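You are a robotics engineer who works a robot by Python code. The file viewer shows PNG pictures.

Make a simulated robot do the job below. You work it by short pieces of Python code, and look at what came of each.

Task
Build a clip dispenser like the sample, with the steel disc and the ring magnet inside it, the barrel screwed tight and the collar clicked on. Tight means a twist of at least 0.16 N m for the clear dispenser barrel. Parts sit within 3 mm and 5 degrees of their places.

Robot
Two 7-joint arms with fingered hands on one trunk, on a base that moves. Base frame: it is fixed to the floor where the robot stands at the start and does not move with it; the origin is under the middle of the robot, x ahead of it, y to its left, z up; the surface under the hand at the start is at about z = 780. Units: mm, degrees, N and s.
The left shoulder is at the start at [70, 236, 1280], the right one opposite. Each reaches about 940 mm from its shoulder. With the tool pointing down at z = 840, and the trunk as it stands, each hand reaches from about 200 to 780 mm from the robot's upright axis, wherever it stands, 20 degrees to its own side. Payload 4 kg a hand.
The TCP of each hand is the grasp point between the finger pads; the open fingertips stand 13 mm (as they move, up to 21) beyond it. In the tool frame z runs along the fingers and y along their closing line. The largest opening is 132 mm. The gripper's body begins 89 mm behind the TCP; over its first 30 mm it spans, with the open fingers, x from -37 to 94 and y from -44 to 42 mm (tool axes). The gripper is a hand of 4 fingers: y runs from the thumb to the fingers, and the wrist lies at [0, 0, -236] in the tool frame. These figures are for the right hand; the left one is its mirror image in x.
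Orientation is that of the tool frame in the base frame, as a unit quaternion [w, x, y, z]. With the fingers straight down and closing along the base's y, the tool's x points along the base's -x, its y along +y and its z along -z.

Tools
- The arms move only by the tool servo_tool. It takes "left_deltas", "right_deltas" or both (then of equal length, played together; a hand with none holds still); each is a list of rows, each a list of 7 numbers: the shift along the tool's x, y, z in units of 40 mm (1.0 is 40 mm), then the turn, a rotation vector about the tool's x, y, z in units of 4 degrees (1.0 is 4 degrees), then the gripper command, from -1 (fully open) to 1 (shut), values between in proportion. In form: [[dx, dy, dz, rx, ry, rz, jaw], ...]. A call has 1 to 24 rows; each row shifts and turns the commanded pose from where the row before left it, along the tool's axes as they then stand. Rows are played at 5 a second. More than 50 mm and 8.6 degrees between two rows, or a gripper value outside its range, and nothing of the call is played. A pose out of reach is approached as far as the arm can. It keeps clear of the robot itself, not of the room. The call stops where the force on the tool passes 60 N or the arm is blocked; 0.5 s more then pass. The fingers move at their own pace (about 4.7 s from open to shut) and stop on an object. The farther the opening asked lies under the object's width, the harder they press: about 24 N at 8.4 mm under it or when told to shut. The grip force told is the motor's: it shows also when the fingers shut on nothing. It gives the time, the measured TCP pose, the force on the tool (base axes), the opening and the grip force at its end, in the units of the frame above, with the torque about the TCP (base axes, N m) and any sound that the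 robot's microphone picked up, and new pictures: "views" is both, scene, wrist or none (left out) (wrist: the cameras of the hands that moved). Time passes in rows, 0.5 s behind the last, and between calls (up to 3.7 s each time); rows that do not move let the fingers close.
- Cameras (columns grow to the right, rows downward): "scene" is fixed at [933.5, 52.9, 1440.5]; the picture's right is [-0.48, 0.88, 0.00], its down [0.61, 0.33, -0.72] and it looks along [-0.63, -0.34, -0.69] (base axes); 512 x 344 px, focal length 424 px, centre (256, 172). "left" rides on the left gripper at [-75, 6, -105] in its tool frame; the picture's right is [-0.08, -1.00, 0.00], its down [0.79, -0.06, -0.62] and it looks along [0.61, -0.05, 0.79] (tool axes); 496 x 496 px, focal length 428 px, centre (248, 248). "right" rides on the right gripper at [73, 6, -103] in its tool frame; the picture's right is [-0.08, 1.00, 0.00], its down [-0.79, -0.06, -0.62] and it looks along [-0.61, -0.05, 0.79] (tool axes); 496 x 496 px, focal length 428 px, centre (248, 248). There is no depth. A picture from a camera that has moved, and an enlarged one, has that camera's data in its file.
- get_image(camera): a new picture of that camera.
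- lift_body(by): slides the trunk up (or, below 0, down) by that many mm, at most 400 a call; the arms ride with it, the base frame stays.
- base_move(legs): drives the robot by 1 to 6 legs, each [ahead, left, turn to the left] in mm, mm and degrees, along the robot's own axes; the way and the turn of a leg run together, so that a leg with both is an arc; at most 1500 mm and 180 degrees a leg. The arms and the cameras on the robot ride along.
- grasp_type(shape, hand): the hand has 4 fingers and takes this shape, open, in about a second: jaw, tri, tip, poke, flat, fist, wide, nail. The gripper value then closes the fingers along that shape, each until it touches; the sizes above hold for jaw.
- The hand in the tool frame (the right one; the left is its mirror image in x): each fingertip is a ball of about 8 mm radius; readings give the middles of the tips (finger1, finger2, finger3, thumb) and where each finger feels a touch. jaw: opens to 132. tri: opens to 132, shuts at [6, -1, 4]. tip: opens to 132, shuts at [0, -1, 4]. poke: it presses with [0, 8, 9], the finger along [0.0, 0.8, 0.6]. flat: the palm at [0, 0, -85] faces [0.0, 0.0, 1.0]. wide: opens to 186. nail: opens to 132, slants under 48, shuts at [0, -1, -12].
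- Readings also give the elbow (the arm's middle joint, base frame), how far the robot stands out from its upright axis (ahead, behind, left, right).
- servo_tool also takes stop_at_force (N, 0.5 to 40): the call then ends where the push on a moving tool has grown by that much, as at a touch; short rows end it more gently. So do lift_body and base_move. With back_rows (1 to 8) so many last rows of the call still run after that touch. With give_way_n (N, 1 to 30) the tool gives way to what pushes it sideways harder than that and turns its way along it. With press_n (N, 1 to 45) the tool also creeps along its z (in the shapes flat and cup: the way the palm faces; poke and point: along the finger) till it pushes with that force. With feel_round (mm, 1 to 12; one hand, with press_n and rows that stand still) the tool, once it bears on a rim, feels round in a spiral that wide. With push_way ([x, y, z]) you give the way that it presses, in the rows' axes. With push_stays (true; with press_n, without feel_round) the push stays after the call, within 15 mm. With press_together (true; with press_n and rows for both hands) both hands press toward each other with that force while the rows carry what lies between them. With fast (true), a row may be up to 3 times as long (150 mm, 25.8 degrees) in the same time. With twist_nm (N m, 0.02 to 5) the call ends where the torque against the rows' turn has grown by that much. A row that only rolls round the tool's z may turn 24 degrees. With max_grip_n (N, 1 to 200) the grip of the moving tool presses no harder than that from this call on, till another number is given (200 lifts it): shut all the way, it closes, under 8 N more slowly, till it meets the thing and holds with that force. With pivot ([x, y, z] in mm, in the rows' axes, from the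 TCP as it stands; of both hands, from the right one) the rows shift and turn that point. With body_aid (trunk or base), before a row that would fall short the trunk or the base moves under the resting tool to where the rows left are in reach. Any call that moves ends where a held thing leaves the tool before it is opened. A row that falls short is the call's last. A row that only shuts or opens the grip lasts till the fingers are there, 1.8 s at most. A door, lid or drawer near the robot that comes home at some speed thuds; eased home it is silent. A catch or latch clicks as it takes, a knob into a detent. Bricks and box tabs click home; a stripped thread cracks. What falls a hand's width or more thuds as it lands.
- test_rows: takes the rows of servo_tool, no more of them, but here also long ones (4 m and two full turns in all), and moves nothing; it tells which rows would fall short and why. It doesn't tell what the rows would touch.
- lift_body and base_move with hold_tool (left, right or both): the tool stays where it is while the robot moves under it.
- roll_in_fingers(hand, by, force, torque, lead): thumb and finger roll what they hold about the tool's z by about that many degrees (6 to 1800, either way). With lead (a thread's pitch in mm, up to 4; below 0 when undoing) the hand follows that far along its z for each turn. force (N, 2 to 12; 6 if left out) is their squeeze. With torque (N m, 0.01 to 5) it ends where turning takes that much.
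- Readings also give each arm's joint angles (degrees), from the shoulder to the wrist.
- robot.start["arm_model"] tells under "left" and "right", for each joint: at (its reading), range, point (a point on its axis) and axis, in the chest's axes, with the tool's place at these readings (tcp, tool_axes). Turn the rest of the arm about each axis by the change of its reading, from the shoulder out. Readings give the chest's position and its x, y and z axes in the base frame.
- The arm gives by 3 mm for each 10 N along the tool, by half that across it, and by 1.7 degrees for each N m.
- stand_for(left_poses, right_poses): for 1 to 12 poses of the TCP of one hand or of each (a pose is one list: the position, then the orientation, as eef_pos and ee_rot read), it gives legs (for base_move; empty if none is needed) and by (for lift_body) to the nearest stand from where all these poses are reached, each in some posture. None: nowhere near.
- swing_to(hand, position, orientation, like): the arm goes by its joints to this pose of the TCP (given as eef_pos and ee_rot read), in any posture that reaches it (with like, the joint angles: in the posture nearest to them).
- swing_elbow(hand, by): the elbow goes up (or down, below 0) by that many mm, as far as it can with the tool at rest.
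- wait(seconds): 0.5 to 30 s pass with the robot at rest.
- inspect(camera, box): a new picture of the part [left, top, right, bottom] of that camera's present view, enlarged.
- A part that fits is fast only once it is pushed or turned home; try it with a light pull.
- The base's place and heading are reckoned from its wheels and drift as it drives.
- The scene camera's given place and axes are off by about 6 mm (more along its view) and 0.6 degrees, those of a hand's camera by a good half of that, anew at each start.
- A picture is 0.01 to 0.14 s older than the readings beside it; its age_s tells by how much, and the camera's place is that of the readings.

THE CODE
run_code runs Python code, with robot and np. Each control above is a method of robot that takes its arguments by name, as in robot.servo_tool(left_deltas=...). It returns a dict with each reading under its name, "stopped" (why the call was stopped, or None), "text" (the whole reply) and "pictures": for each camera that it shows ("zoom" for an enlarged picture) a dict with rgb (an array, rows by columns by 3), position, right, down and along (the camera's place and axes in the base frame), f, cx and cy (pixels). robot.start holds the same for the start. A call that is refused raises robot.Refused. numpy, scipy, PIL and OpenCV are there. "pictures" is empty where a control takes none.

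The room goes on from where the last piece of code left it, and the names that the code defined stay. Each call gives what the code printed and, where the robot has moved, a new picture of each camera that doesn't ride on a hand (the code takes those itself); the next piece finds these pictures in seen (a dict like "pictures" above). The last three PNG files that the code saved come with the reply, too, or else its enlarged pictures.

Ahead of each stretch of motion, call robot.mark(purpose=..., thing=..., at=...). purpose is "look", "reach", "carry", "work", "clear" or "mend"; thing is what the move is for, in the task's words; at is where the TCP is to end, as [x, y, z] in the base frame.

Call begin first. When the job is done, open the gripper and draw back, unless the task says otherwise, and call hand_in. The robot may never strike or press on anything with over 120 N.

Request:
begin()

```text
The code runs in /workdir/runs/start0.
time_s: 0.0
left_eef_pos: [519.6, -27.8, 1024.4]
left_ee_rot: [-0.001, -0.001, 1.0, 0.0]
left_wrist_force: [-0.2, -0.5, -0.2]
left_wrist_torque: [-0.01, 0.01, -0.02]
left_grip_width: 131.7
left_finger_force: 0.0
left_shape: jaw
left_fingertips: [[-23.6, 73.5, 5.4], [0.3, 74.0, 4.8], [23.4, 73.7, 5.0], [0.0, -76.4, 4.4]]
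left_joint angles: [106.4, 5.1, -101.9, 86.2, -80.7, 16.9, -99.2]
left_elbow: [408.2, 236.2, 1371.2]
right_eef_pos: [389.7, -466.3, 1076.2]
right_ee_rot: [0.0, 0.0, 1.0, 0.0]
right_wrist_force: [0.7, -0.5, 0.4]
right_wrist_torque: [0.01, 0.05, 0.01]
right_grip_width: 131.9
right_finger_force: 0.0
right_shape: jaw
right_fingertips: [[23.2, 73.6, 4.7], [0.2, 73.9, 4.8], [-22.3, 74.3, 5.2], [0.0, -75.6, 4.4]]
right_joint angles: [-5.1, 113.3, 8.3, 118.9, -80.5, 21.4, 33.5]
right_elbow: [114.7, -553.2, 1418.1]
trunk travel left (down, up): [-759.0, 181.0]
robot x, y, heading: [4.3, 4.8, 0.0]
stands out: [620.0, 288.0, 303.0, 638.0]
chest position: [3.2, -2.6, 1278.9]
chest axes: [[1.0, 0.0, -0.0032], [0.0, 1.0, 0.0019], [0.0032, -0.0019, 1.0]]
at 0 s; pictures: scene
```

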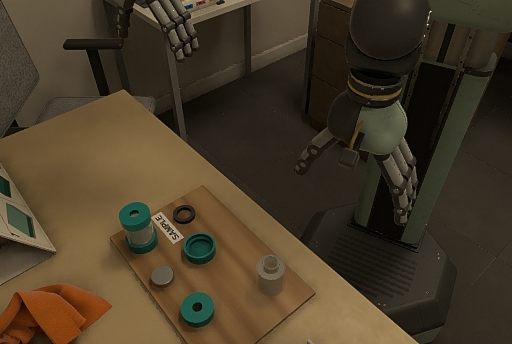

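```python
from PIL import Image
import json
def save(p, name, scale=1):
    im = Image.fromarray(np.asarray(p['rgb']).astype(np.uint8))
    if scale!=1: im = im.resize((int(im.width*scale), int(im.height*scale)), Image.LANCZOS)
    im.save(name)
print(robot.start.keys())
r = robot.inspect(camera='scene', box=[100,180,330,344])
print(r['text'])
p=r['pictures']['zoom']; print({k:(v if k!='rgb' else v.shape) for k,v in p.items()})
save(p,'z0.png')
r = robot.get_image(camera='left'); pL0=r['pictures']['left']; save(pL0,'l0.png',2)
print({k:(v if k!='rgb' else v.shape) for k,v in pL0.items()})
r = robot.get_image(camera='right'); pR0=r['pictures']['right']; save(pR0,'r0.png',2)
print(robot.start['arm_model'])
```

```text
dict_keys(['stopped', 'text', 'time_s', 'left_eef_pos', 'left_ee_rot', 'left_wrist_force', 'left_wrist_torque', 'left_grip_width', 'left_finger_force', 'left_shape', 'left_fingertips', 'left_joint angles', 'left_elbow', 'right_eef_pos', 'right_ee_rot', 'right_wrist_force', 'right_wrist_torque', 'right_grip_width', 'right_finger_force', 'right_shape', 'right_fingertips', 'right_joint angles', 'right_elbow', 'trunk travel left (down, up)', 'robot x, y, heading', 'stands out', 'chest position', 'chest axes', 'pictures', 'arm_model'])
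2.10 times; it has an f, cx and cy of its own
{'position': array([ 933.5,   52.9, 1440.5]), 'right': array([-0.4768,  0.879 ,  0.    ]), 'down': array([ 0.6102,  0.331 , -0.7198]), 'along': array([-0.6327, -0.3432, -0.6942]), 'f': 888.6, 'cx': 342.0, 'cy': -16.8, 'age_s': 0.022, 'rgb': (344, 512, 3)}
{'position': array([ 592.7,  -23.8, 1128.7]), 'right': array([ 0.0774, -0.997 , -0.0017]), 'down': array([-0.7839, -0.0619,  0.6178]), 'along': array([-0.6161, -0.0465, -0.7863]), 'f': 428.0, 'cx': 248.0, 'cy': 248.0, 'age_s': 0.024, 'rgb': (496, 496, 3)}
{'left': {'at': [106.38, 5.1, -101.89, 86.18, -80.66, 16.88, -99.23], 'range': [[-66.0, 170.0], [-23.0, 147.0], [-147.0, 147.0], [2.0, 144.0], [-84.0, 84.0], [-115.0, 115.0], [-172.0, 172.0]], 'point': [[66.0, 164.6, 0.2], [66.0, 237.9, 0.0], [165.5, 247.2, 29.6], [402.1, 238.4, 93.3], [489.2, -27.7, 60.0], [512.1, -24.2, -15.0], [512.4, -24.4, -70.0]], 'axis': [[0.0, -1.0, 0.0019], [-0.2851, 0.0018, 0.9585], [-0.9547, -0.0895, -0.2838], [0.2614, 0.2035, -0.9435], [-0.9431, -0.1543, -0.2945], [-0.1604, 0.9871, -0.0035], [-0.0049, 0.0028, 1.0]], 'slides': [False, False, False, False, False, False, False], 'tcp': [513.2, -24.9, -251.3], 'tool_axes': [[-1.0, 0.0, -0.0049], [0.0, 1.0, -0.0028], [0.0049, -0.0028, -1.0]]}, 'right': {'at': [-5.13, 113.31, 8.34, 118.89, -80.54, 21.38, 33.48], 'range': [[-66.0, 170.0], [-23.0, 147.0], [-147.0, 147.0], [2.0, 144.0], [-84.0, 84.0], [-115.0, 115.0], [-172.0, 172.0]], 'point': [[66.0, -159.9, 0.8], [66.0, -233.1, 0.9], [69.5, -328.7, 42.2], [109.1, -550.1, 140.0], [365.2, -436.1, 109.6], [381.4, -460.2, 36.7], [381.7, -460.3, -18.3]], 'axis': [[0.0, -1.0, 0.0019], [-0.9963, 0.0002, 0.0862], [0.0341, -0.9176, 0.396], [-0.0662, 0.3933, 0.917], [0.5116, -0.7757, 0.3696], [0.8341, 0.5516, 0.0029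], [0.0055, -0.0029, -1.0]], 'slides': [False, False, False, False, False, False, False], 'tcp': [382.7, -460.9, -199.7], 'tool_axes': [[-1.0, 0.0, -0.0055], [0.0, 1.0, -0.0029], [0.0055, -0.0029, -1.0]]}}
at 0 s; pictures: z0.png, l0.png, r0.png
```

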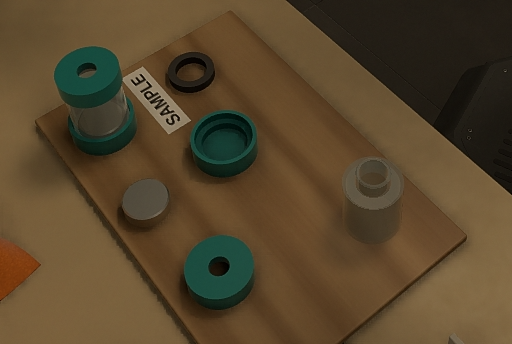

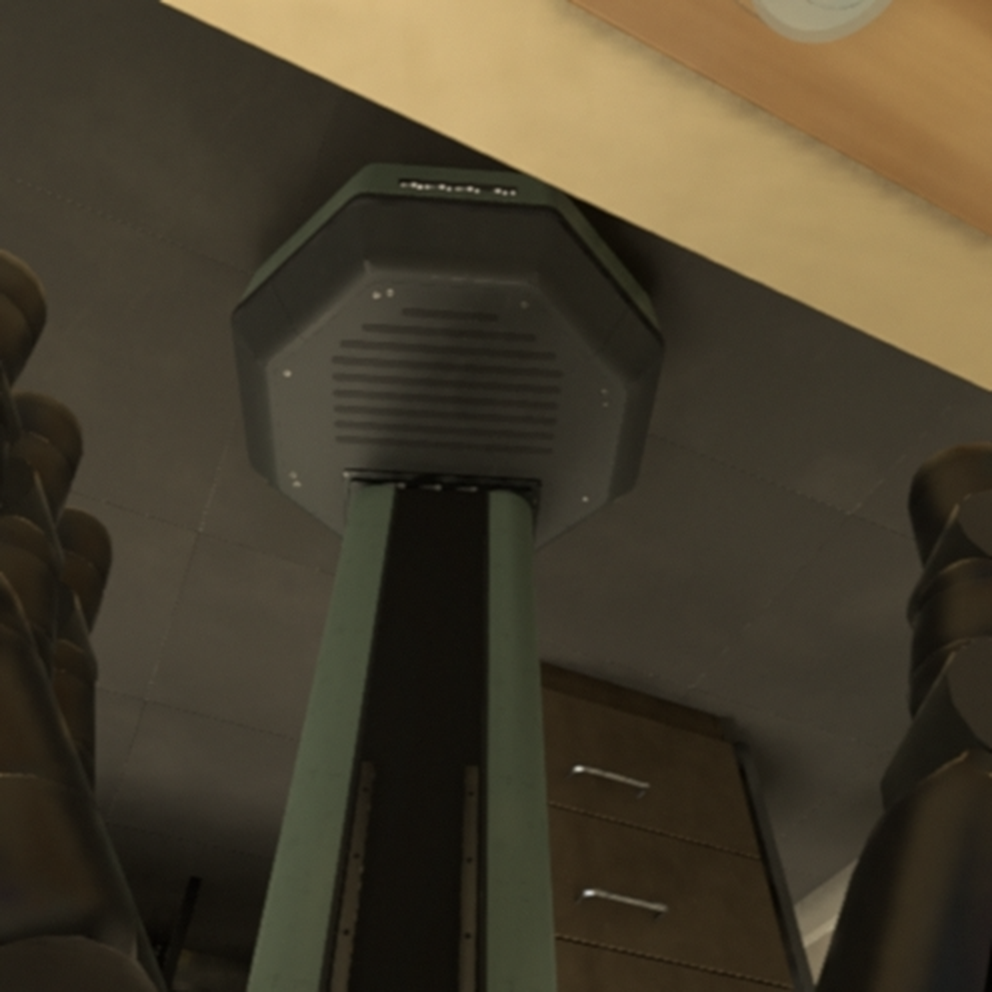

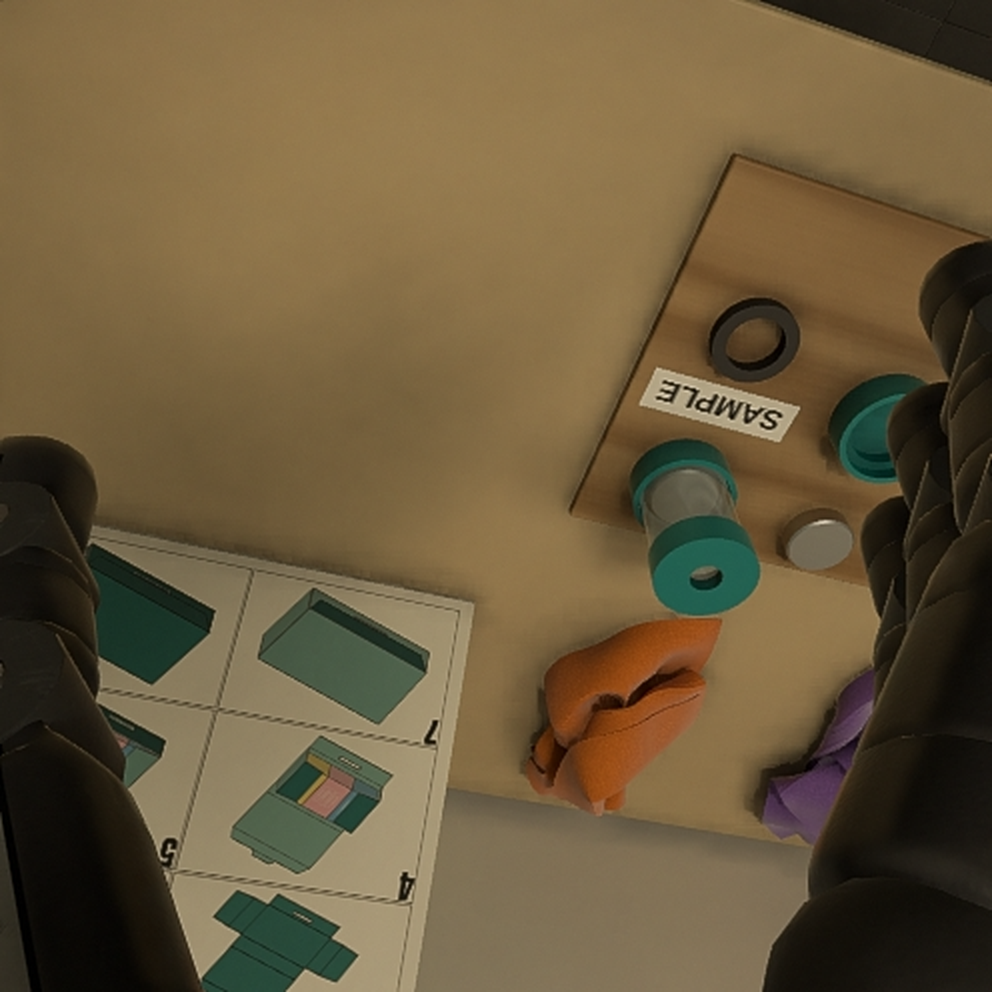

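```python
Z={}
for n,b in dict(sample=[100,195,186,260],base=[160,198,246,270],barrel=[230,245,316,303],collar=[140,260,236,332]).items():
    r = robot.inspect(camera='scene', box=b); Z[n]=r['pictures']['zoom']; print(n, r['text'], Z[n]['rgb'].shape, Z[n]['f'],Z[n]['cx'],Z[n]['cy'])
save(Z['sample'],'a.png',2); save(Z['base'],'b.png',2); save(Z['barrel'],'c.png',2)
```

```text
sample 5.29 times; it has an f, cx and cy of its own (344, 512, 3) 2242.0 854.0 -121.7
base 4.78 times; it has an f, cx and cy of its own (344, 512, 3) 2024.0 509.2 -124.2
barrel 5.93 times; it has an f, cx and cy of its own (344, 512, 3) 2512.6 155.2 -433.0
collar 4.78 times; it has an f, cx and cy of its own (344, 512, 3) 2024.0 580.9 -420.4
at 0 s; pictures: a.png, b.png, c.png
```

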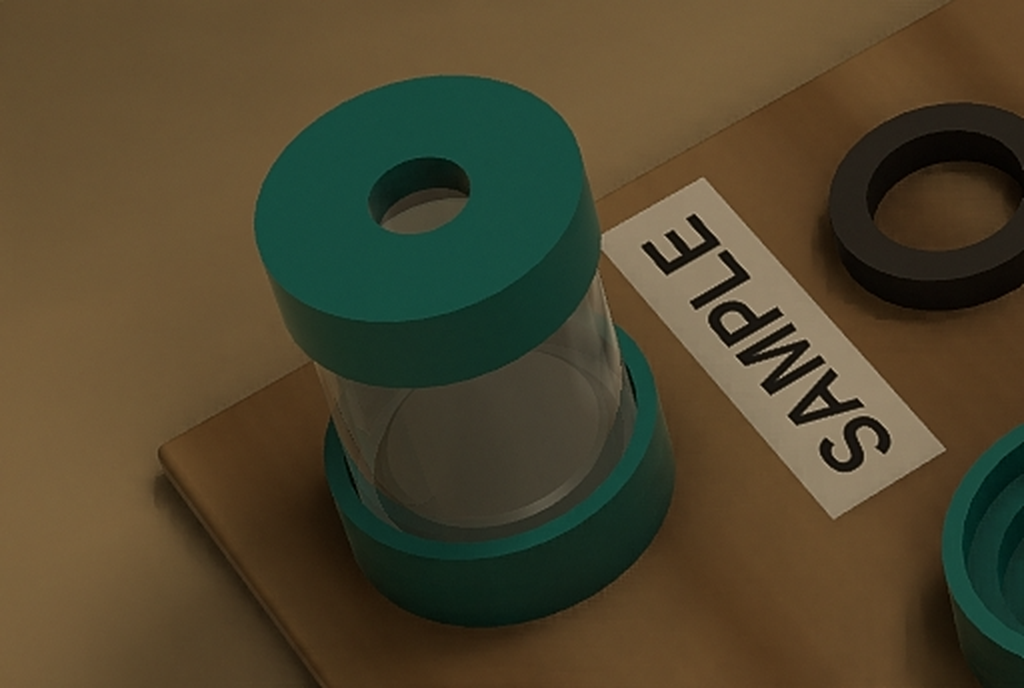

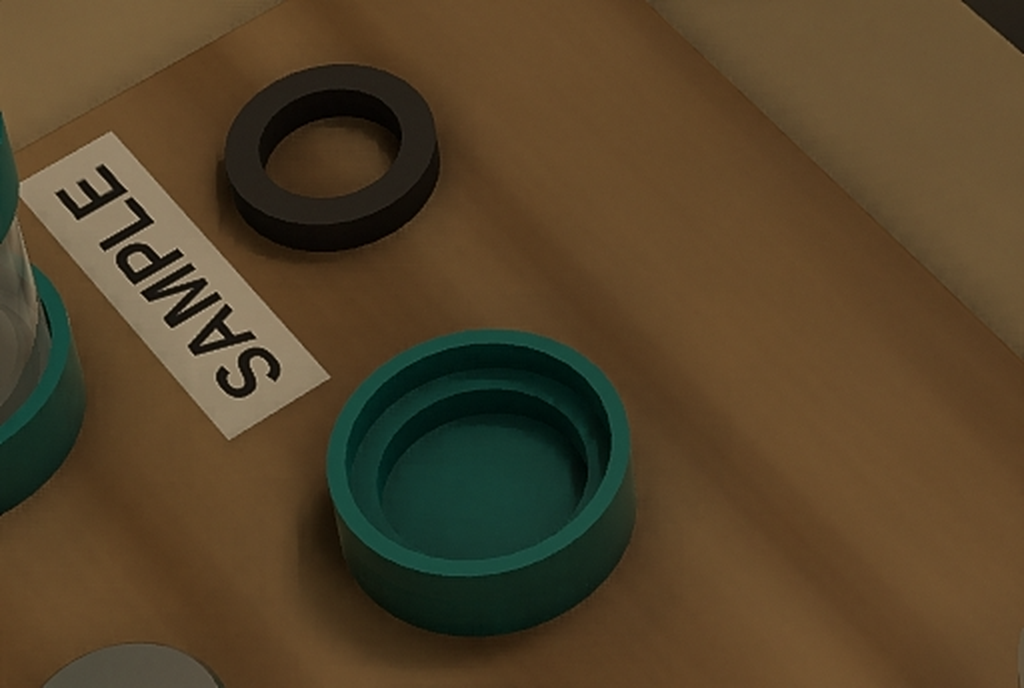

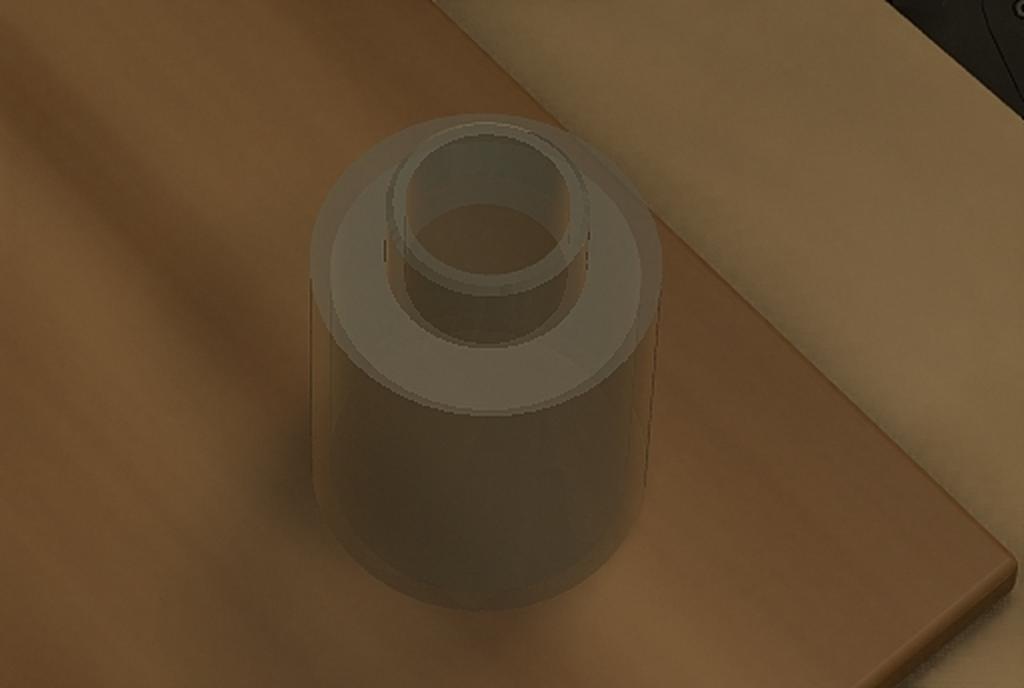

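```python
save(Z['collar'],'a.png',2)
for n,b in dict(rs=[300,205,410,315],rb=[345,135,475,265]).items():
    r = robot.inspect(camera='right', box=b); Z[n]=r['pictures']['zoom']; print(n, r['text'], {k:(v if k!='rgb' else v.shape) for k,v in Z[n].items()})
save(Z['rs'],'b.png',2); save(Z['rb'],'c.png',2)
```

```text
rs 4.51 times; it has an f, cx and cy of its own {'position': array([ 316.3, -459.7, 1176.7]), 'right': array([0.0779, 0.997 , 0.0015]), 'down': array([ 0.7857, -0.0624,  0.6155]), 'along': array([ 0.6137, -0.0467, -0.7882]), 'f': 1929.9, 'cx': -234.5, 'cy': 193.9, 'age_s': 0.047, 'rgb': (496, 496, 3)}
rb 3.82 times; it has an f, cx and cy of its own {'position': array([ 316.3, -459.7, 1176.7]), 'right': array([0.0779, 0.997 , 0.0015]), 'down': array([ 0.7857, -0.0624,  0.6155]), 'along': array([ 0.6137, -0.0467, -0.7882]), 'f': 1633.0, 'cx': -370.1, 'cy': 431.1, 'age_s': 0.047, 'rgb': (496, 496, 3)}
at 0 s; pictures: a.png, b.png, c.png
```

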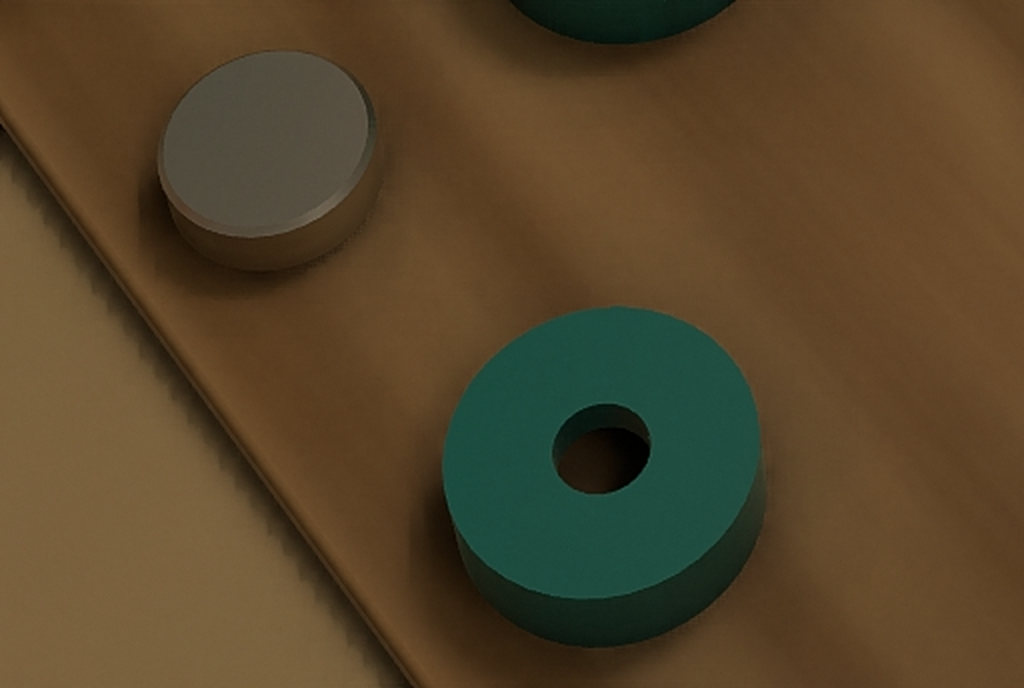

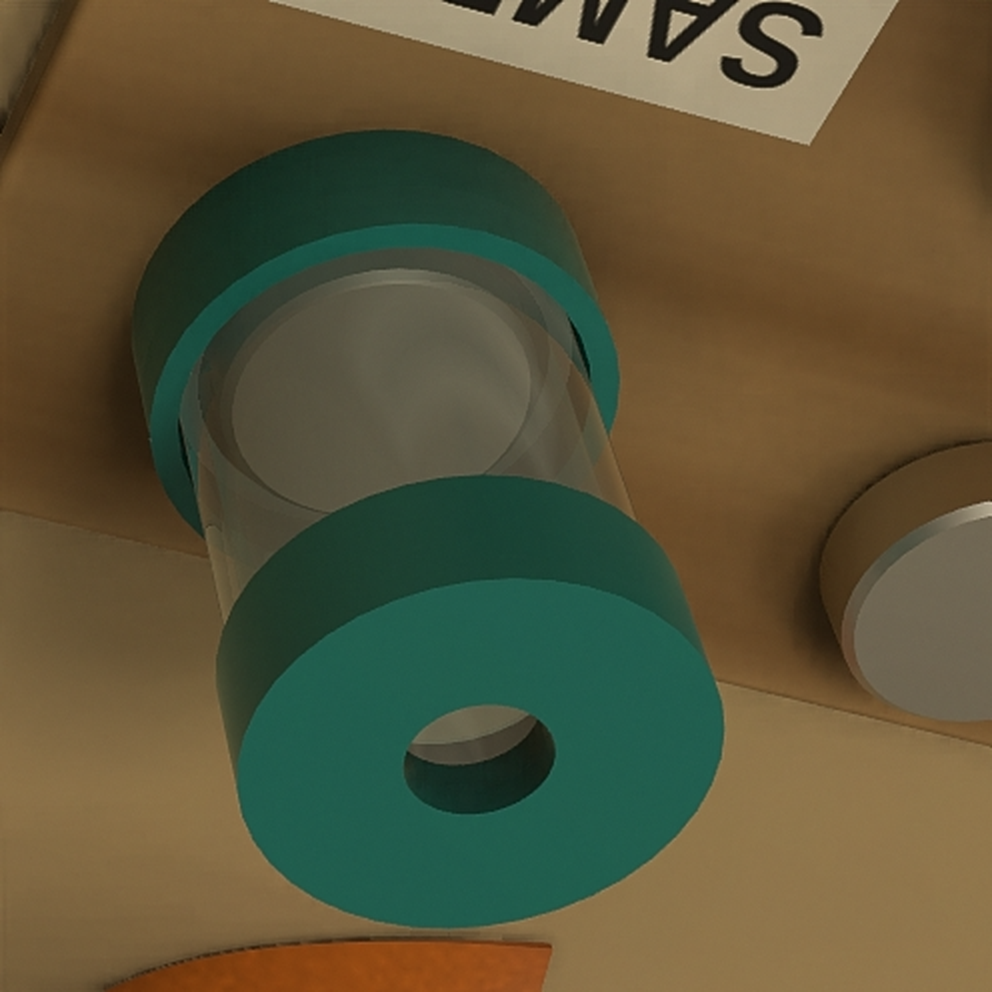

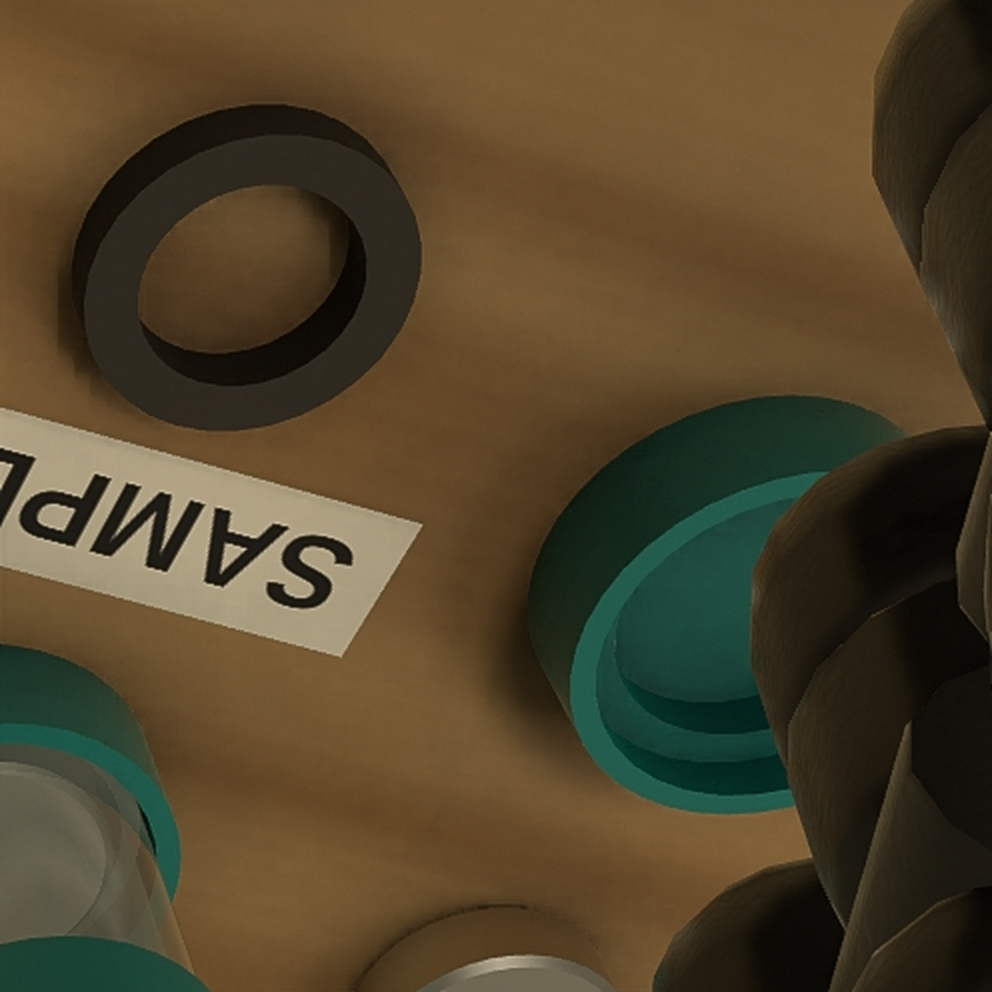

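```python
import cv2
from scipy.optimize import least_squares
from scipy.spatial.transform import Rotation as Rot
def ray(p,u,v):
    d = np.array(p['along'])+ (u-p['cx'])/p['f']*np.array(p['right'])+(v-p['cy'])/p['f']*np.array(p['down'])
    return np.array(p['position'],float), d/np.linalg.norm(d)
def onz(p,u,v,z):
    o,d=ray(p,u,v); return o+d*(z-o[2])/d[2]
def proj(p,X):
    X=np.atleast_2d(X)-np.array(p['position'])
    M=np.linalg.inv(np.array([p['right'],p['down'],p['along']]).T)
    c=X@M.T
    return np.c_[p['cx']+p['f']*c[:,0]/c[:,2], p['cy']+p['f']*c[:,1]/c[:,2]]
def tri(obs):
    A=np.zeros((3,3));b=np.zeros(3)
    rs=[ray(*o) for o in obs]
    for o,d in rs:
        M=np.eye(3)-np.outer(d,d);A+=M;b+=M@o
    X=np.linalg.solve(A,b)
    return X,[round(float(np.linalg.norm(np.cross(X-o,d))),2) for o,d in rs]
np.set_printoptions(precision=2,suppress=True,linewidth=160)
print('label c1',tri([(Z['base'],330/2,378/2),(Z['rb'],422/2,524/2)]))
print('label c2',tri([(Z['base'],229/2,440/2),(Z['rb'],341/2,657/2)]))
print('ring top',tri([(Z['base'],331/2,143/2),(Z['rb'],253/2,284/2)]))
print('sample top',tri([(Z['sample'],419/2,195.5/2),(Z['rs'],479.5/2,759/2)]))
def circfit(p,pts,z,s=2):
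    P=np.array([onz(p,u/s,v/s,z)[:2] for u,v in pts])
    r=least_squares(lambda a: np.linalg.norm(P-a[:2],axis=1)-a[2],[*P.mean(0),20])
    return r.x, np.abs(r.fun).max()
for z in (790,800,810,820):
  print(z)
  print(' base top', circfit(Z['base'],[(328,465),(490,330),(630,440),(470,576),(380,361),(580,540)],z))
  print(' ring top', circfit(Z['base'],[(225,155),(340,64),(436,135),(320,224)],z))
  print(' disc', circfit(Z['collar'],[(158,160),(280,50),(377,125),(250,237)],z))
  print(' collar', circfit(Z['collar'],[(443,465),(615,306),(761,440),(590,598)],z))
```

```text
label c1 (array([ 567.15, -310.69,  788.14]), [7.18, 7.18])
label c2 (array([ 588.89, -319.36,  788.26]), [7.05, 7.05])
ring top (array([ 522.44, -340.98,  797.32]), [7.2, 7.2])
sample top (array([ 610.1 , -374.17,  869.42]), [6.12, 6.12])
790
 base top (array([ 564.63, -267.76,   29.85]), np.float64(0.8516745171052413))
 ring top (array([ 513.77, -339.39,   22.04]), np.float64(0.00501494235193789))
 disc (array([ 649.53, -289.21,   19.95]), np.float64(0.05253296772006877))
 collar (array([ 671.04, -200.21,   27.52]), np.float64(0.012511774067156978))
800
 base top (array([ 570.3 , -262.83,   29.39]), np.float64(0.8385819031587864))
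 ring top (array([ 520.22, -333.36,   21.7 ]), np.float64(0.004937848688694402))
 disc (array([ 653.9 , -283.96,   19.65]), np.float64(0.05172538945151217))
 collar (array([ 675.07, -196.32,   27.09]), np.float64(0.012319433168627825))
810
 base top (array([ 575.97, -257.9 ,   28.93]), np.float64(0.8254892896098802))
 ring top (array([ 526.67, -327.33,   21.36]), np.float64(0.004860755026644625))
 disc (array([ 658.26, -278.7 ,   19.34]), np.float64(0.050917811244460154))
 collar (array([ 679.11, -192.43,   26.67]), np.float64(0.01212709227255715))
820
 base top (array([ 581.64, -252.97,   28.47]), np.float64(0.8123966757893513))
 ring top (array([ 533.13, -321.3 ,   21.02]), np.float64(0.004783661359883951))
 disc (array([ 662.63, -273.44,   19.03]), np.float64(0.0501102329986125))
 collar (array([ 683.14, -188.54,   26.25]), np.float64(0.011934751380422881))
at 0 s; pictures: none, as the robot has not moved
```

```python
from scipy.ndimage import map_coordinates, gaussian_filter
def zoom_at(cam, X, full, half=None, n=1):
    uv=proj(full,X)[0]
    H,W=full['rgb'].shape[:2]
    if cam=='scene': hw,hh=(43,29) if half is None else (half,int(round(half*344/512)))
    else: hw=hh=42 if half is None else half
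    l=int(np.clip(round(uv[0]-hw),0,W-2*hw)); t=int(np.clip(round(uv[1]-hh),0,H-2*hh))
    ps=[robot.inspect(camera=cam,box=[l,t,l+2*hw,t+2*hh])['pictures']['zoom'] for _ in range(n)]
    p=dict(ps[0]); p['rgb']=np.mean([q['rgb'] for q in ps],0); p['cam']=cam
    return p
S0=robot.get_image(camera='scene')['pictures']['scene']
V={}
V['s_base']=zoom_at('scene',[576,-258,800],S0)
V['s_disc']=zoom_at('scene',[654,-284,795],S0)
V['s_ring']=zoom_at('scene',[520,-333,795],S0)
V['s_collar']=zoom_at('scene',[679,-192,800],S0)
V['s_barrel']=dict(Z['barrel'],cam='scene'); V['s_sample']=dict(Z['sample'],cam='scene')
def bright(p,g=0.6):
    return dict(p,rgb=255*(np.asarray(p['rgb'])/255.)**g)
save(bright(V['s_base']),'a.png',2);save(bright(V['s_disc']),'b.png',2);save(bright(V['s_collar']),'c.png',2)
```

```text
at 0 s; pictures: a.png, b.png, c.png
```

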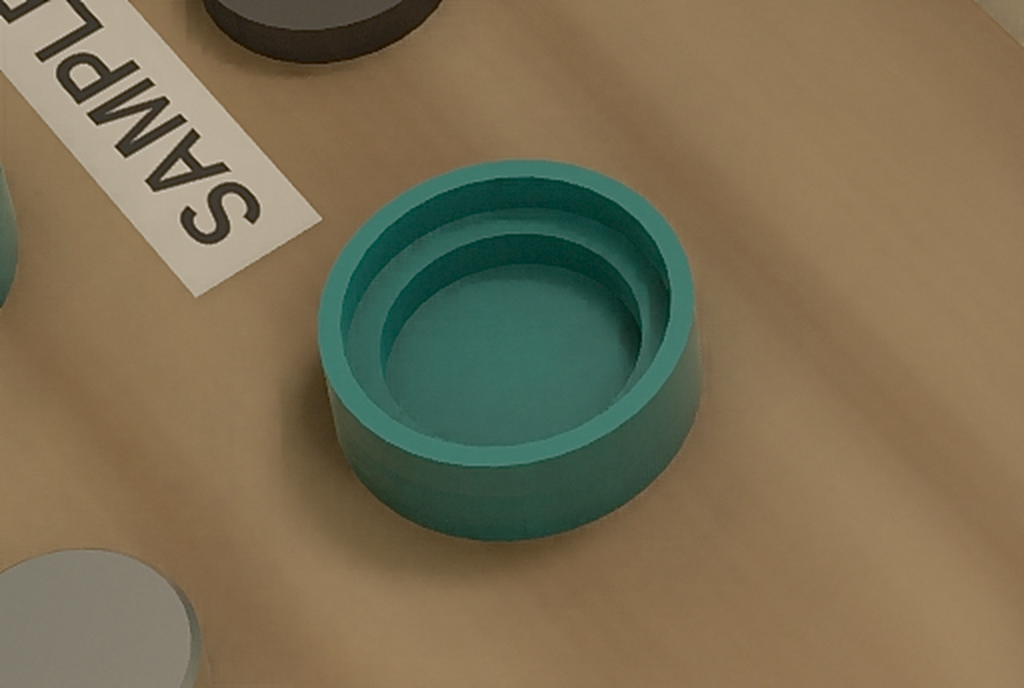

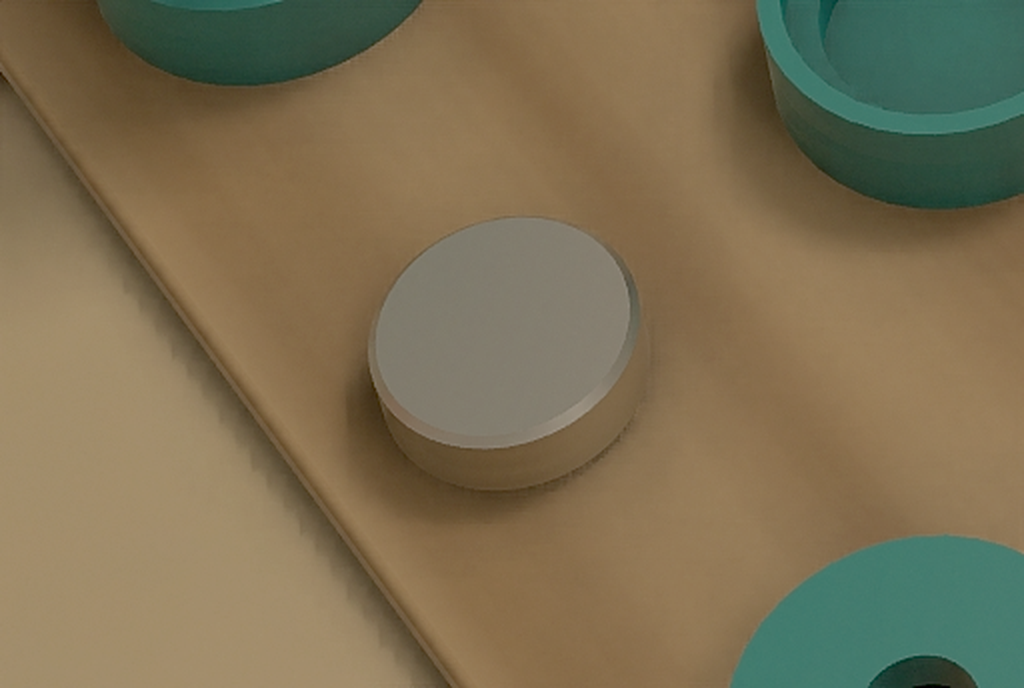

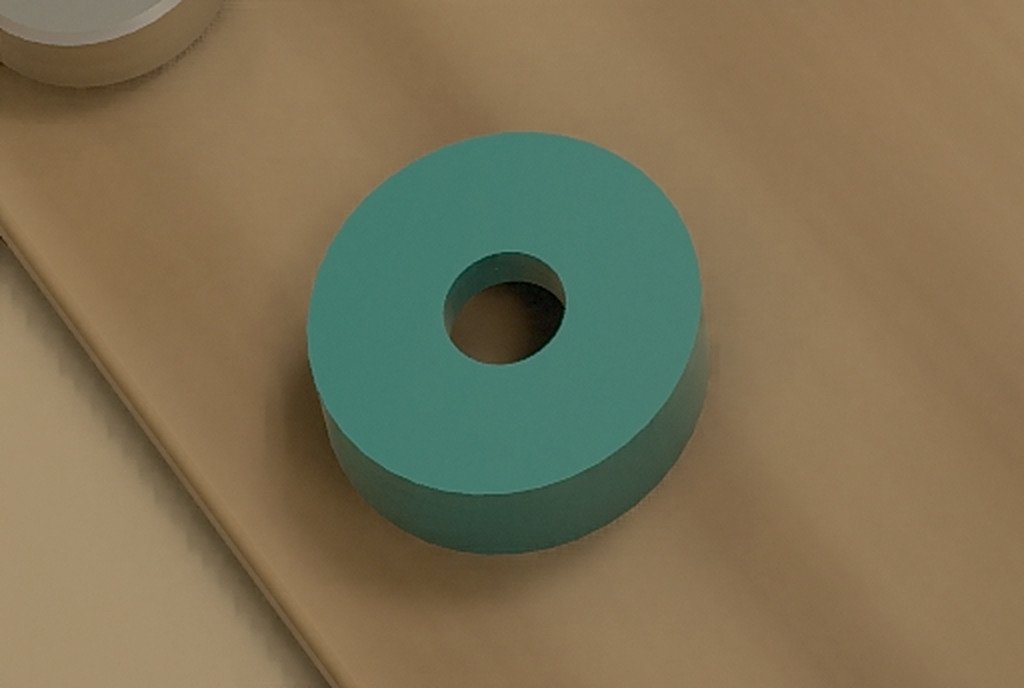

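```python
def circ_pts(p,C,r,a0=-180,a1=180,n=90,nrm=None):
    C=np.array(C,float); d=np.array(p['position'])-C; az=np.arctan2(d[1],d[0])
    t=az+np.radians(np.linspace(a0,a1,n))
    P=np.c_[np.cos(t),np.sin(t),0*t]
    if nrm is not None:
        nrm=np.array(nrm)/np.linalg.norm(nrm); ax=np.cross([0,0,1],nrm)
        P=Rot.from_rotvec(ax).apply(P)
    return C+r*P
def edges(p,C,r,a0=-180,a1=180,w=4,n=90,thr=1.5,nrm=None):
    uv=proj(p,circ_pts(p,C,r,a0,a1,n,nrm)); uv2=proj(p,circ_pts(p,C,r,a0+.1,a1+.1,n,nrm))
    t=uv2-uv; t/=np.linalg.norm(t,axis=1)[:,None]; N=np.c_[-t[:,1],t[:,0]]
    if '_g' not in p: p['_g']=gaussian_filter(255*(np.asarray(p['rgb'],float)/255)**0.7,(0.8,0.8,0))
    im=p['_g'];H,W=im.shape[:2]
    s=np.arange(-w,w+.01,.1); out=[]
    for q,nn in zip(uv,N):
        L=q+s[:,None]*nn
        if L.min()<2 or L[:,0].max()>W-2 or L[:,1].max()>H-2: continue
        f=lambda L:np.stack([map_coordinates(im[...,c],[L[:,1]-.5,L[:,0]-.5],order=1) for c in range(3)],1)
        g=np.linalg.norm(f(L+.7*nn)-f(L-.7*nn),axis=1)/1.4
        g=gaussian_filter(g,3)
        i=g.argmax()
        if 0<i<len(s)-1 and g[i]>thr: out.append(L[i])
    return np.array(out).reshape(-1,2)
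def back(p,E,z):
    D=np.array(p['along'])+((E[:,0]-p['cx'])/p['f'])[:,None]*np.array(p['right'])+((E[:,1]-p['cy'])/p['f'])[:,None]*np.array(p['down'])
    o=np.array(p['position']); return (o+D*((z-o[2])/D[:,2])[:,None])[:,:2]
def fit_xyr(p,C,r,a0=-180,a1=180,ws=(5,2.5),fixr=False):
    x=np.array([C[0],C[1],r],float);z=C[2]
    for w in ws:
        E=edges(p,[x[0],x[1],z],x[2],a0,a1,w);P=back(p,E,z)
        s=least_squares(lambda a:np.r_[np.linalg.norm(P-a[:2],axis=1)-(r if fixr else a[2]),(a[2]-r)*(1 if fixr else 0)],x,loss='cauchy',f_scale=.1);x=s.x
    ok=np.abs(s.fun[:-1])<.25
    return x,E[ok],round(float(np.median(np.abs(s.fun))),3),int(ok.sum())
def fit_z(p,C,r,a0,a1,ws=(5,2.5)):
    z=C[2]
    for w in ws:
        E=edges(p,[C[0],C[1],z],r,a0,a1,w,n=40,thr=.7)
        s=least_squares(lambda a:np.linalg.norm(back(p,E,a[0])-np.array(C[:2]),axis=1)-r,[z],loss='cauchy',f_scale=.1);z=s.x[0]
    ok=np.abs(s.fun)<.25
    return round(z,2),E[ok],round(float(np.median(np.abs(s.fun))),3),int(ok.sum())
def z_from_pt(p,xy,r,u,v,z0,s=2):
    return least_squares(lambda a:np.linalg.norm(onz(p,u/s,v/s,a[0])[:2]-xy)-r,[z0]).x[0]
def start_fit(p,pts,z,**k):
    x,_=circfit(p,pts,z); f=fit_xyr(p,[x[0],x[1],z],x[2],**k); return f
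def pr(n,f): print(n,f[0],f[2],f[3])
p=V['s_base']; zt=812
f=start_fit(p,[(318,330),(520,160),(694,300),(492,466)],zt);pr('base out',f);c=f[0][:2];ro=f[0][2]
f=start_fit(p,[(340,325),(520,177),(672,300),(495,446)],zt);pr('base in',f);ri=f[0][2]
pr('bottom',fit_z(p,[*c,z_from_pt(p,c,ro,510,541,790)],ro,-60,60))
g=fit_z(p,[*c,z_from_pt(p,c,ri,525,207,800)],ri,130,230);pr('step',g);zs=g[0]
rp=np.linalg.norm(onz(p,525/2,234/2,zs)[:2]-c);f=fit_xyr(p,[*c,zs],rp,75,285);pr('pocket',f);print(rp)
pr('floor',fit_z(p,[*c,z_from_pt(p,c,rp,525,264,795)],rp,130,230))
p=V['s_disc']; zt=803
f=start_fit(p,[(376,345),(520,218),(630,305),(485,436)],zt,ws=(2,1.5));pr('disc top',f);c=f[0][:2];ro=f[0][2]
f=start_fit(p,[(368,355),(640,310),(480,448),(580,415)],zt-1.5,a0=-100,a1=100,ws=(2,1.5));pr('disc out',f);ro=f[0][2]
pr('bottom',fit_z(p,[*c,z_from_pt(p,c,ro,495,490,790)],ro,-60,60))
p=V['s_collar']; zt=810
f=start_fit(p,[(307,335),(525,131),(702,300),(488,494)],zt);pr('collar out',f);c=f[0][:2];ro=f[0][2]
f=start_fit(p,[(443,315),(510,252),(566,303),(500,365)],zt);pr('collar in',f);ri=f[0][2]
pr('bottom',fit_z(p,[*c,z_from_pt(p,c,ro,500,554,790)],ro,-60,60))
pr('hole depth',fit_z(p,[*c,z_from_pt(p,c,ri,515,282,800)],ri,130,230))
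p=Z['base']; zt=797
f=start_fit(p,[(225,155),(340,64),(436,135),(320,224)],zt);pr('ring out',f);c=f[0][:2];ro=f[0][2]
f=start_fit(p,[(259,150),(336,89),(402,137),(325,198)],zt);pr('ring in',f);ri=f[0][2]
pr('bottom',fit_z(p,[*c,z_from_pt(p,c,ro,325,251,790)],ro,-60,60))
p=Z['barrel']; zt=845
f=start_fit(p,[(310,265),(486,113),(662,262),(486,416)],zt);pr('barrel sh',f);c=f[0][:2];ro=f[0][2]
pr('bottom',fit_z(p,[*c,z_from_pt(p,c,ro,480,611,790)],ro,-60,60))
for zz in (855,858,861):
  f=start_fit(p,[(406,204),(488,135),(570,204),(488,274)],zz,ws=(2,1.5));pr('neck in',f)
  f=start_fit(p,[(386,208),(488,122),(590,208),(488,296)],zz-1,ws=(2,1.5));pr('neck out',f)
p=Z['sample']; zt=870
f=start_fit(p,[(254,220),(450,75),(585,175),(385,321)],zt);pr('sample top',f);c=f[0][:2];ro=f[0][2]
pr('collar bottom',fit_z(p,[*c,z_from_pt(p,c,ro,410,387,850)],ro,-60,60))
pr('base top',fit_z(p,[*c,z_from_pt(p,c,28.7,465,558,810)],28.7,-60,60,ws=(2,)))
pr('base bottom',fit_z(p,[*c,z_from_pt(p,c,28.7,480,627,790)],28.7,-60,60))
```

```text
base out [ 577.21 -256.84   28.61] 0.032 89
base in [ 577.17 -256.87   25.15] 0.033 90
bottom 792.37 0.034 40
step 804.23 0.046 40
pocket [ 577.17 -256.8    20.09] 0.032 90
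20.076808500388147
floor 796.41 0.041 40
disc top [ 654.67 -283.22   18.34] 0.032 88
disc out [ 654.62 -283.34   19.65] 0.029 90
bottom 790.46 0.032 35
collar out [ 679.34 -192.41   26.62] 0.03 89
collar in [ 679.3  -192.46    8.26] 0.023 90
bottom 792.87 0.027 40
hole depth 802.2 0.029 40
ring out [ 518.4  -335.15   21.85] 0.043 87
ring in [ 518.4  -335.15   14.79] 0.046 88
bottom 788.19 0.05 40
barrel sh [ 576.79 -112.92   24.45] 0.036 89
bottom 793.85 0.091 40
neck in [ 574.49 -114.05   11.36] 0.032 89
neck out [ 574.45 -114.07   14.13] 0.059 77
neck in [ 576.33 -113.19   11.31] 0.031 89
neck out [ 576.29 -113.21   14.06] 0.059 77
neck in [ 578.17 -112.34   11.25] 0.031 89
neck out [ 578.13 -112.36   13.99] 0.059 77
sample top [ 608.24 -367.43   26.77] 0.046 87
collar bottom 852.64 0.004 40
base top 807.78 0.092 39
base bottom 788.0 0.137 35
at 0 s; pictures: none, as the robot has not moved
```

```python
st=dict(robot.start)
def q2R(q): return Rot.from_quat([q[1],q[2],q[3],q[0]])
def R2q(R): x=R.as_quat(); return [x[3],x[0],x[1],x[2]]
def pose(h='right'): return np.array(st[h+'_eef_pos'],float), q2R(st[h+'_ee_rot'])
def down(yaw): return Rot.from_euler('z',yaw,degrees=True)*Rot.from_quat([0,1,0,0])
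def gv(w): return float(np.clip(1-2*w/132.,-1,1))
def show(r,h='right'):
    keys=['time_s']+[h+'_'+k for k in ('eef_pos','ee_rot','wrist_force','wrist_torque','grip_width','finger_force','fingertips','joint angles')]
    known=set(robot.start.keys())
    for k in keys: print(' ',k,r.get(k))
    for l in r['text'].split('\n'):
        if l.split(':')[0] not in known: print('  >',l)
    print('  stopped:',r['stopped'])
def servo(h='right',rows=None,quiet=False,**k):
    r=robot.servo_tool(**{h+'_deltas':[[float(x) for x in row] for row in rows]},**k)
    st.update(r)
    if not quiet: show(r,h)
    return r
def rows_from(P0,R0,Ps,Rs,gs):
    rows=[]
    for P,R,g in zip(Ps,Rs,gs):
        rows.append([*(R0.inv().apply(P-P0)/40),*(np.degrees((R0.inv()*R).as_rotvec())/4),g]);P0,R0=P,R
    return rows
def bez(cp,t):
    cp=[np.array(c,float) for c in cp]
    while len(cp)>1: cp=[a*(1-t)+b*t for a,b in zip(cp[:-1],cp[1:])]
    return cp[0]
def prof(n):
    v=np.array([min(1,(i+1)/3,(n-i)/3) for i in range(n)]); return np.cumsum(v)/v.sum()
def path_rows(cps,R1,g,step=36,h='right',n=None,spin=None,rspan=(0,1)):
    P0,R0=pose(h); R1=R0 if R1 is None else R1
    T=np.linspace(0,1,300); B=np.array([bez([P0]+list(cps),t) for t in T]); s=np.r_[0,np.cumsum(np.linalg.norm(np.diff(B,axis=0),axis=1))]
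    sp=0 if spin is None else spin
    rv=((Rot.from_euler('z',sp,degrees=True)*R0).inv()*R1).as_rotvec()
    ang=np.degrees(np.linalg.norm(rv))+abs(sp)
    m=1
    while m<200:
        d=np.diff(np.r_[0,prof(m)]).max()
        if d*s[-1]<=step and d*ang/(rspan[1]-rspan[0])<=8.3: break
        m+=1
    if n: m=max(m,n)
    u=prof(m)
    Ps=[np.array([np.interp(x*s[-1],s,B[:,i]) for i in range(3)]) for x in u]
    w=np.clip((u-rspan[0])/(rspan[1]-rspan[0]),0,1)
    Rs=[Rot.from_euler('z',sp*x,degrees=True)*R0*Rot.from_rotvec(rv*x) for x in w]
    return rows_from(P0,R0,Ps,Rs,[g]*m)
rows=path_rows([[640,-295,1010],[655,-287,865]],down(8),gv(58))
print(len(rows)); print(robot.test_rows(right_deltas=[[float(x) for x in r] for r in rows])['text'])
robot.mark(purpose='reach',thing='steel disc',at=[655,-287,806])
r=servo('right',rows,views='wrist')
F1=r['pictures']['right']; save(F1,'a.png',2)
```

```text
14
right hand would fall short: row 10, 11, 12, 13, 14 (row 10: joint 1, 2 at its end (1 is at the shoulder); short by 8.0 mm and 0.0 degrees; another posture of the arm reaches the last pose; with body_aid the robot looks for a place from which the rows are in reach)
right fingertips at the last pose, as now bent (base frame): [[620.0, -214.0, 860.0], [643.0, -211.0, 860.0], [666.0, -208.0, 860.0], [664.0, -359.0, 861.0]]
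  time_s 3.2
  right_eef_pos [610.1, -311.4, 959.5]
  right_ee_rot [0.001, -0.051, 0.999, 0.0]
  right_wrist_force [-0.1, -0.7, 0.8]
  right_wrist_torque [0.0, 0.01, 0.02]
  right_grip_width 57.4
  right_finger_force 0.1
  right_fingertips [[23.1, 36.9, 4.7], [-0.1, 35.7, 4.2], [-22.5, 36.0, 5.0], [-0.6, -39.3, 3.7]]
  right_joint angles [-65.9, 146.2, 44.3, 82.8, -60.6, 23.2, 41.4]
  > right hand out of reach, approached as far as the arm can: row 10 (row 10: joint 1, 2 at its end (1 is at the shoulder); short by 8.0 mm and 0.0 degrees)
  > right joints allow a turn about the tool's z of: [130.0, -210.0]
  stopped: None
at 3 s; pictures: scene, a.png
```

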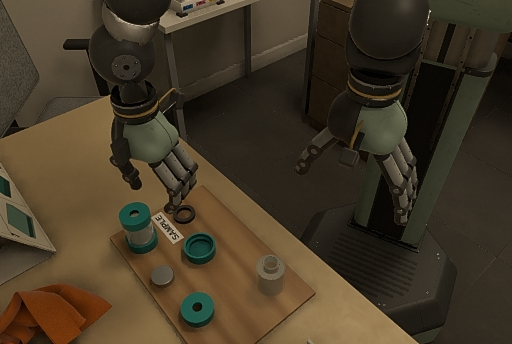

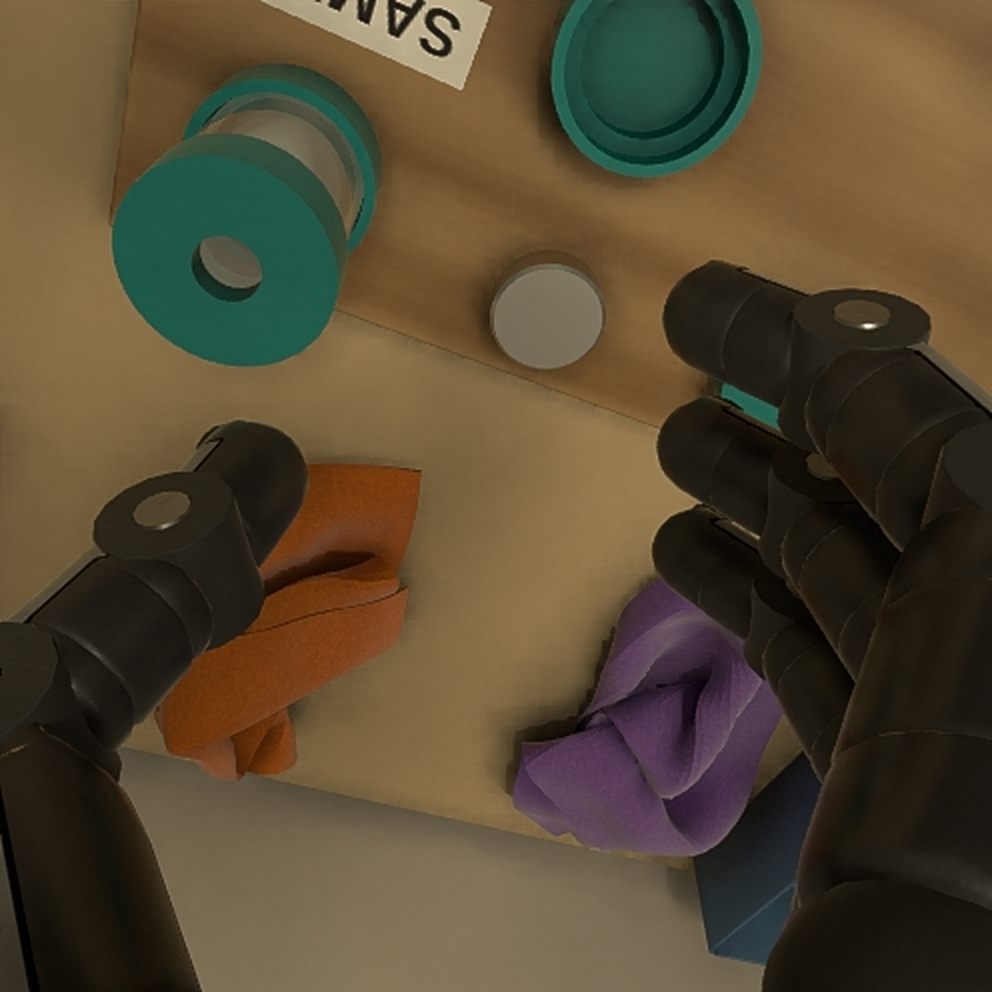

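```python
def rzoom(X,half=42,n=1):
    full=robot.get_image(camera='right')['pictures']['right']
    p=zoom_at('right',X,full,half,n); p['tcp']=pose()[0]; p['R']=pose()[1]; return p
V['r1_disc']=rzoom([655,-288,800]); V['r1_base']=rzoom([572,-265,805],62); V['r1_sample']=rzoom([610,-376,868],70)
print(r['text'])
AM=robot.start['arm_model']
def fk(q,h='right',full=False):
    m=AM[h]; R=np.eye(3); t=np.zeros(3); pts=[]
    for i in range(7):
        a=np.array(m['axis'][i]);a/=np.linalg.norm(a);p=np.array(m['point'][i])
        pts.append(R@p+t)
        Ri=Rot.from_rotvec(a*np.radians(q[i]-m['at'][i])).as_matrix()
        t=t+R@(p-Ri@p); R=R@Ri
    P=R@np.array(m['tcp'])+t; A=R@np.array(m['tool_axes']).T
    C=np.array(st['chest axes']).T; c=np.array(st['chest position'])
    if full: return C@P+c, Rot.from_matrix(C@A), [C@p+c for p in pts]
    return C@P+c, Rot.from_matrix(C@A)
P,R=fk(st['right_joint angles']);print(P,R2q(R))
def ik(P,R,q0,h='right',w=0.01):
    lo,hi=np.array(AM[h]['range']).T
    def f(q):
        p,r=fk(q,h); return np.r_[p-P,np.degrees((R.inv()*r).as_rotvec())*5,w*(q-q0)]
    s=least_squares(f,np.clip(q0,lo+.1,hi-.1),bounds=(lo,hi)); return s.x,np.linalg.norm(s.fun[:6])
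rng=np.random.default_rng(0)
lo,hi=np.array(AM['right']['range']).T
sol=[]
for i in range(40):
    q,e=ik(np.array([655,-287,865.]),down(8),rng.uniform(lo,hi))
    if e<1: sol.append(np.r_[q,fk(q,full=True)[2][3]])
for s in sorted(sol,key=lambda s:s[0]): print(s.round(0))
```

```text
time_s: 3.2
left_eef_pos: [519.4, -27.7, 1024.7]
left_ee_rot: [-0.001, -0.001, 1.0, 0.0]
left_wrist_force: [0.2, -0.6, -0.1]
left_wrist_torque: [-0.02, 0.03, -0.05]
left_grip_width: 131.7
left_finger_force: 0.0
left_shape: jaw
left_fingertips: [[-23.6, 73.5, 5.4], [0.3, 74.0, 4.8], [23.4, 73.7, 5.0], [0.0, -76.4, 4.4]]
left_joint angles: [106.4, 5.0, -101.8, 86.3, -80.7, 16.9, -99.0]
left_elbow: [407.9, 235.4, 1373.1]
right_eef_pos: [610.1, -311.4, 959.5]
right_ee_rot: [0.001, -0.051, 0.999, 0.0]
right_wrist_force: [-0.1, -0.7, 0.8]
right_wrist_torque: [0.0, 0.01, 0.02]
right_grip_width: 57.4
right_finger_force: 0.1
right_shape: jaw
right_fingertips: [[23.1, 36.9, 4.7], [-0.1, 35.7, 4.2], [-22.5, 36.0, 5.0], [-0.6, -39.3, 3.7]]
right_joint angles: [-65.9, 146.2, 44.3, 82.8, -60.6, 23.2, 41.4]
right_elbow: [352.0, -410.2, 1384.0]
right hand out of reach, approached as far as the arm can: row 10 (row 10: joint 1, 2 at its end (1 is at the shoulder); short by 8.0 mm and 0.0 degrees)
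right joints allow a turn about the tool's z of: [130.0, -210.0]
trunk travel left (down, up): [-759.0, 181.0]
robot x, y, heading: [4.3, 4.8, 0.0]
stands out: [664.0, 288.0, 304.0, 497.0]
chest position: [5.9, -1.4, 1280.0]
chest axes: [[1.0, 0.0, -0.0041], [0.0, 1.0, 0.0012], [0.0041, -0.0012, 1.0]]
[ 607.35 -309.15  960.92] [np.float64(0.0022062369304671017), np.float64(-0.05000818980681706), np.float64(0.9987454529354074), np.float64(-0.0013541461146874404)]
[  37.    4.    2.   71.    5. -108. -107.  305. -258. 1022.]
[  38.    1.   10.   70.  -17. -108.  -91.  308. -248. 1024.]
[  38.    1.   12.   69.  -22. -108.  -87.  310. -246. 1026.]
[  39.    7.   -9.   67.   37. -109. -130.  315. -271. 1032.]
[  42.    8.  -15.   63.   52. -110. -142.  325. -275. 1043.]
[  49.   -1.   32.   52.  -78. -115.  -43.  351. -243. 1072.]
[  77.   27.  -82.   48.  -84.  -10.   11.  388. -367. 1213.]
[  77.   27.  -82.   48.  -84.  -10.   11.  388. -367. 1213.]
[  77.   27.  -82.   48.  -84.  -10.   11.  388. -367. 1213.]
[  77.   27.  -82.   48.  -84.  -10.   11.  388. -367. 1213.]
[  78.  -17.   84.   48.   84.  -10.  143.  406. -161. 1213.]
[  82.  -18.   93.   50.   80.   -3.  139.  409. -159. 1228.]
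[  86.   28. -105.   54.  -74.    7.   20.  393. -368. 1251.]
[  92.   26. -119.   58.  -66.   16.   27.  396. -363. 1276.]
[ 103.   20. -147.   65.  -44.   31.   45.  402. -337. 1327.]
[ 103.   20. -147.   65.  -44.   31.   45.  402. -337. 1327.]
[ 103.   -9.  147.   66.   41.   32.  107.  415. -196. 1331.]
[ 103.   -9.  147.   66.   41.   32.  107.  415. -196. 1331.]
[ 103.   -9.  147.   66.   41.   32.  107.  415. -196. 1331.]
at 3 s; pictures: 020_zoom.png, 022_zoom.png, 024_zoom.png
```

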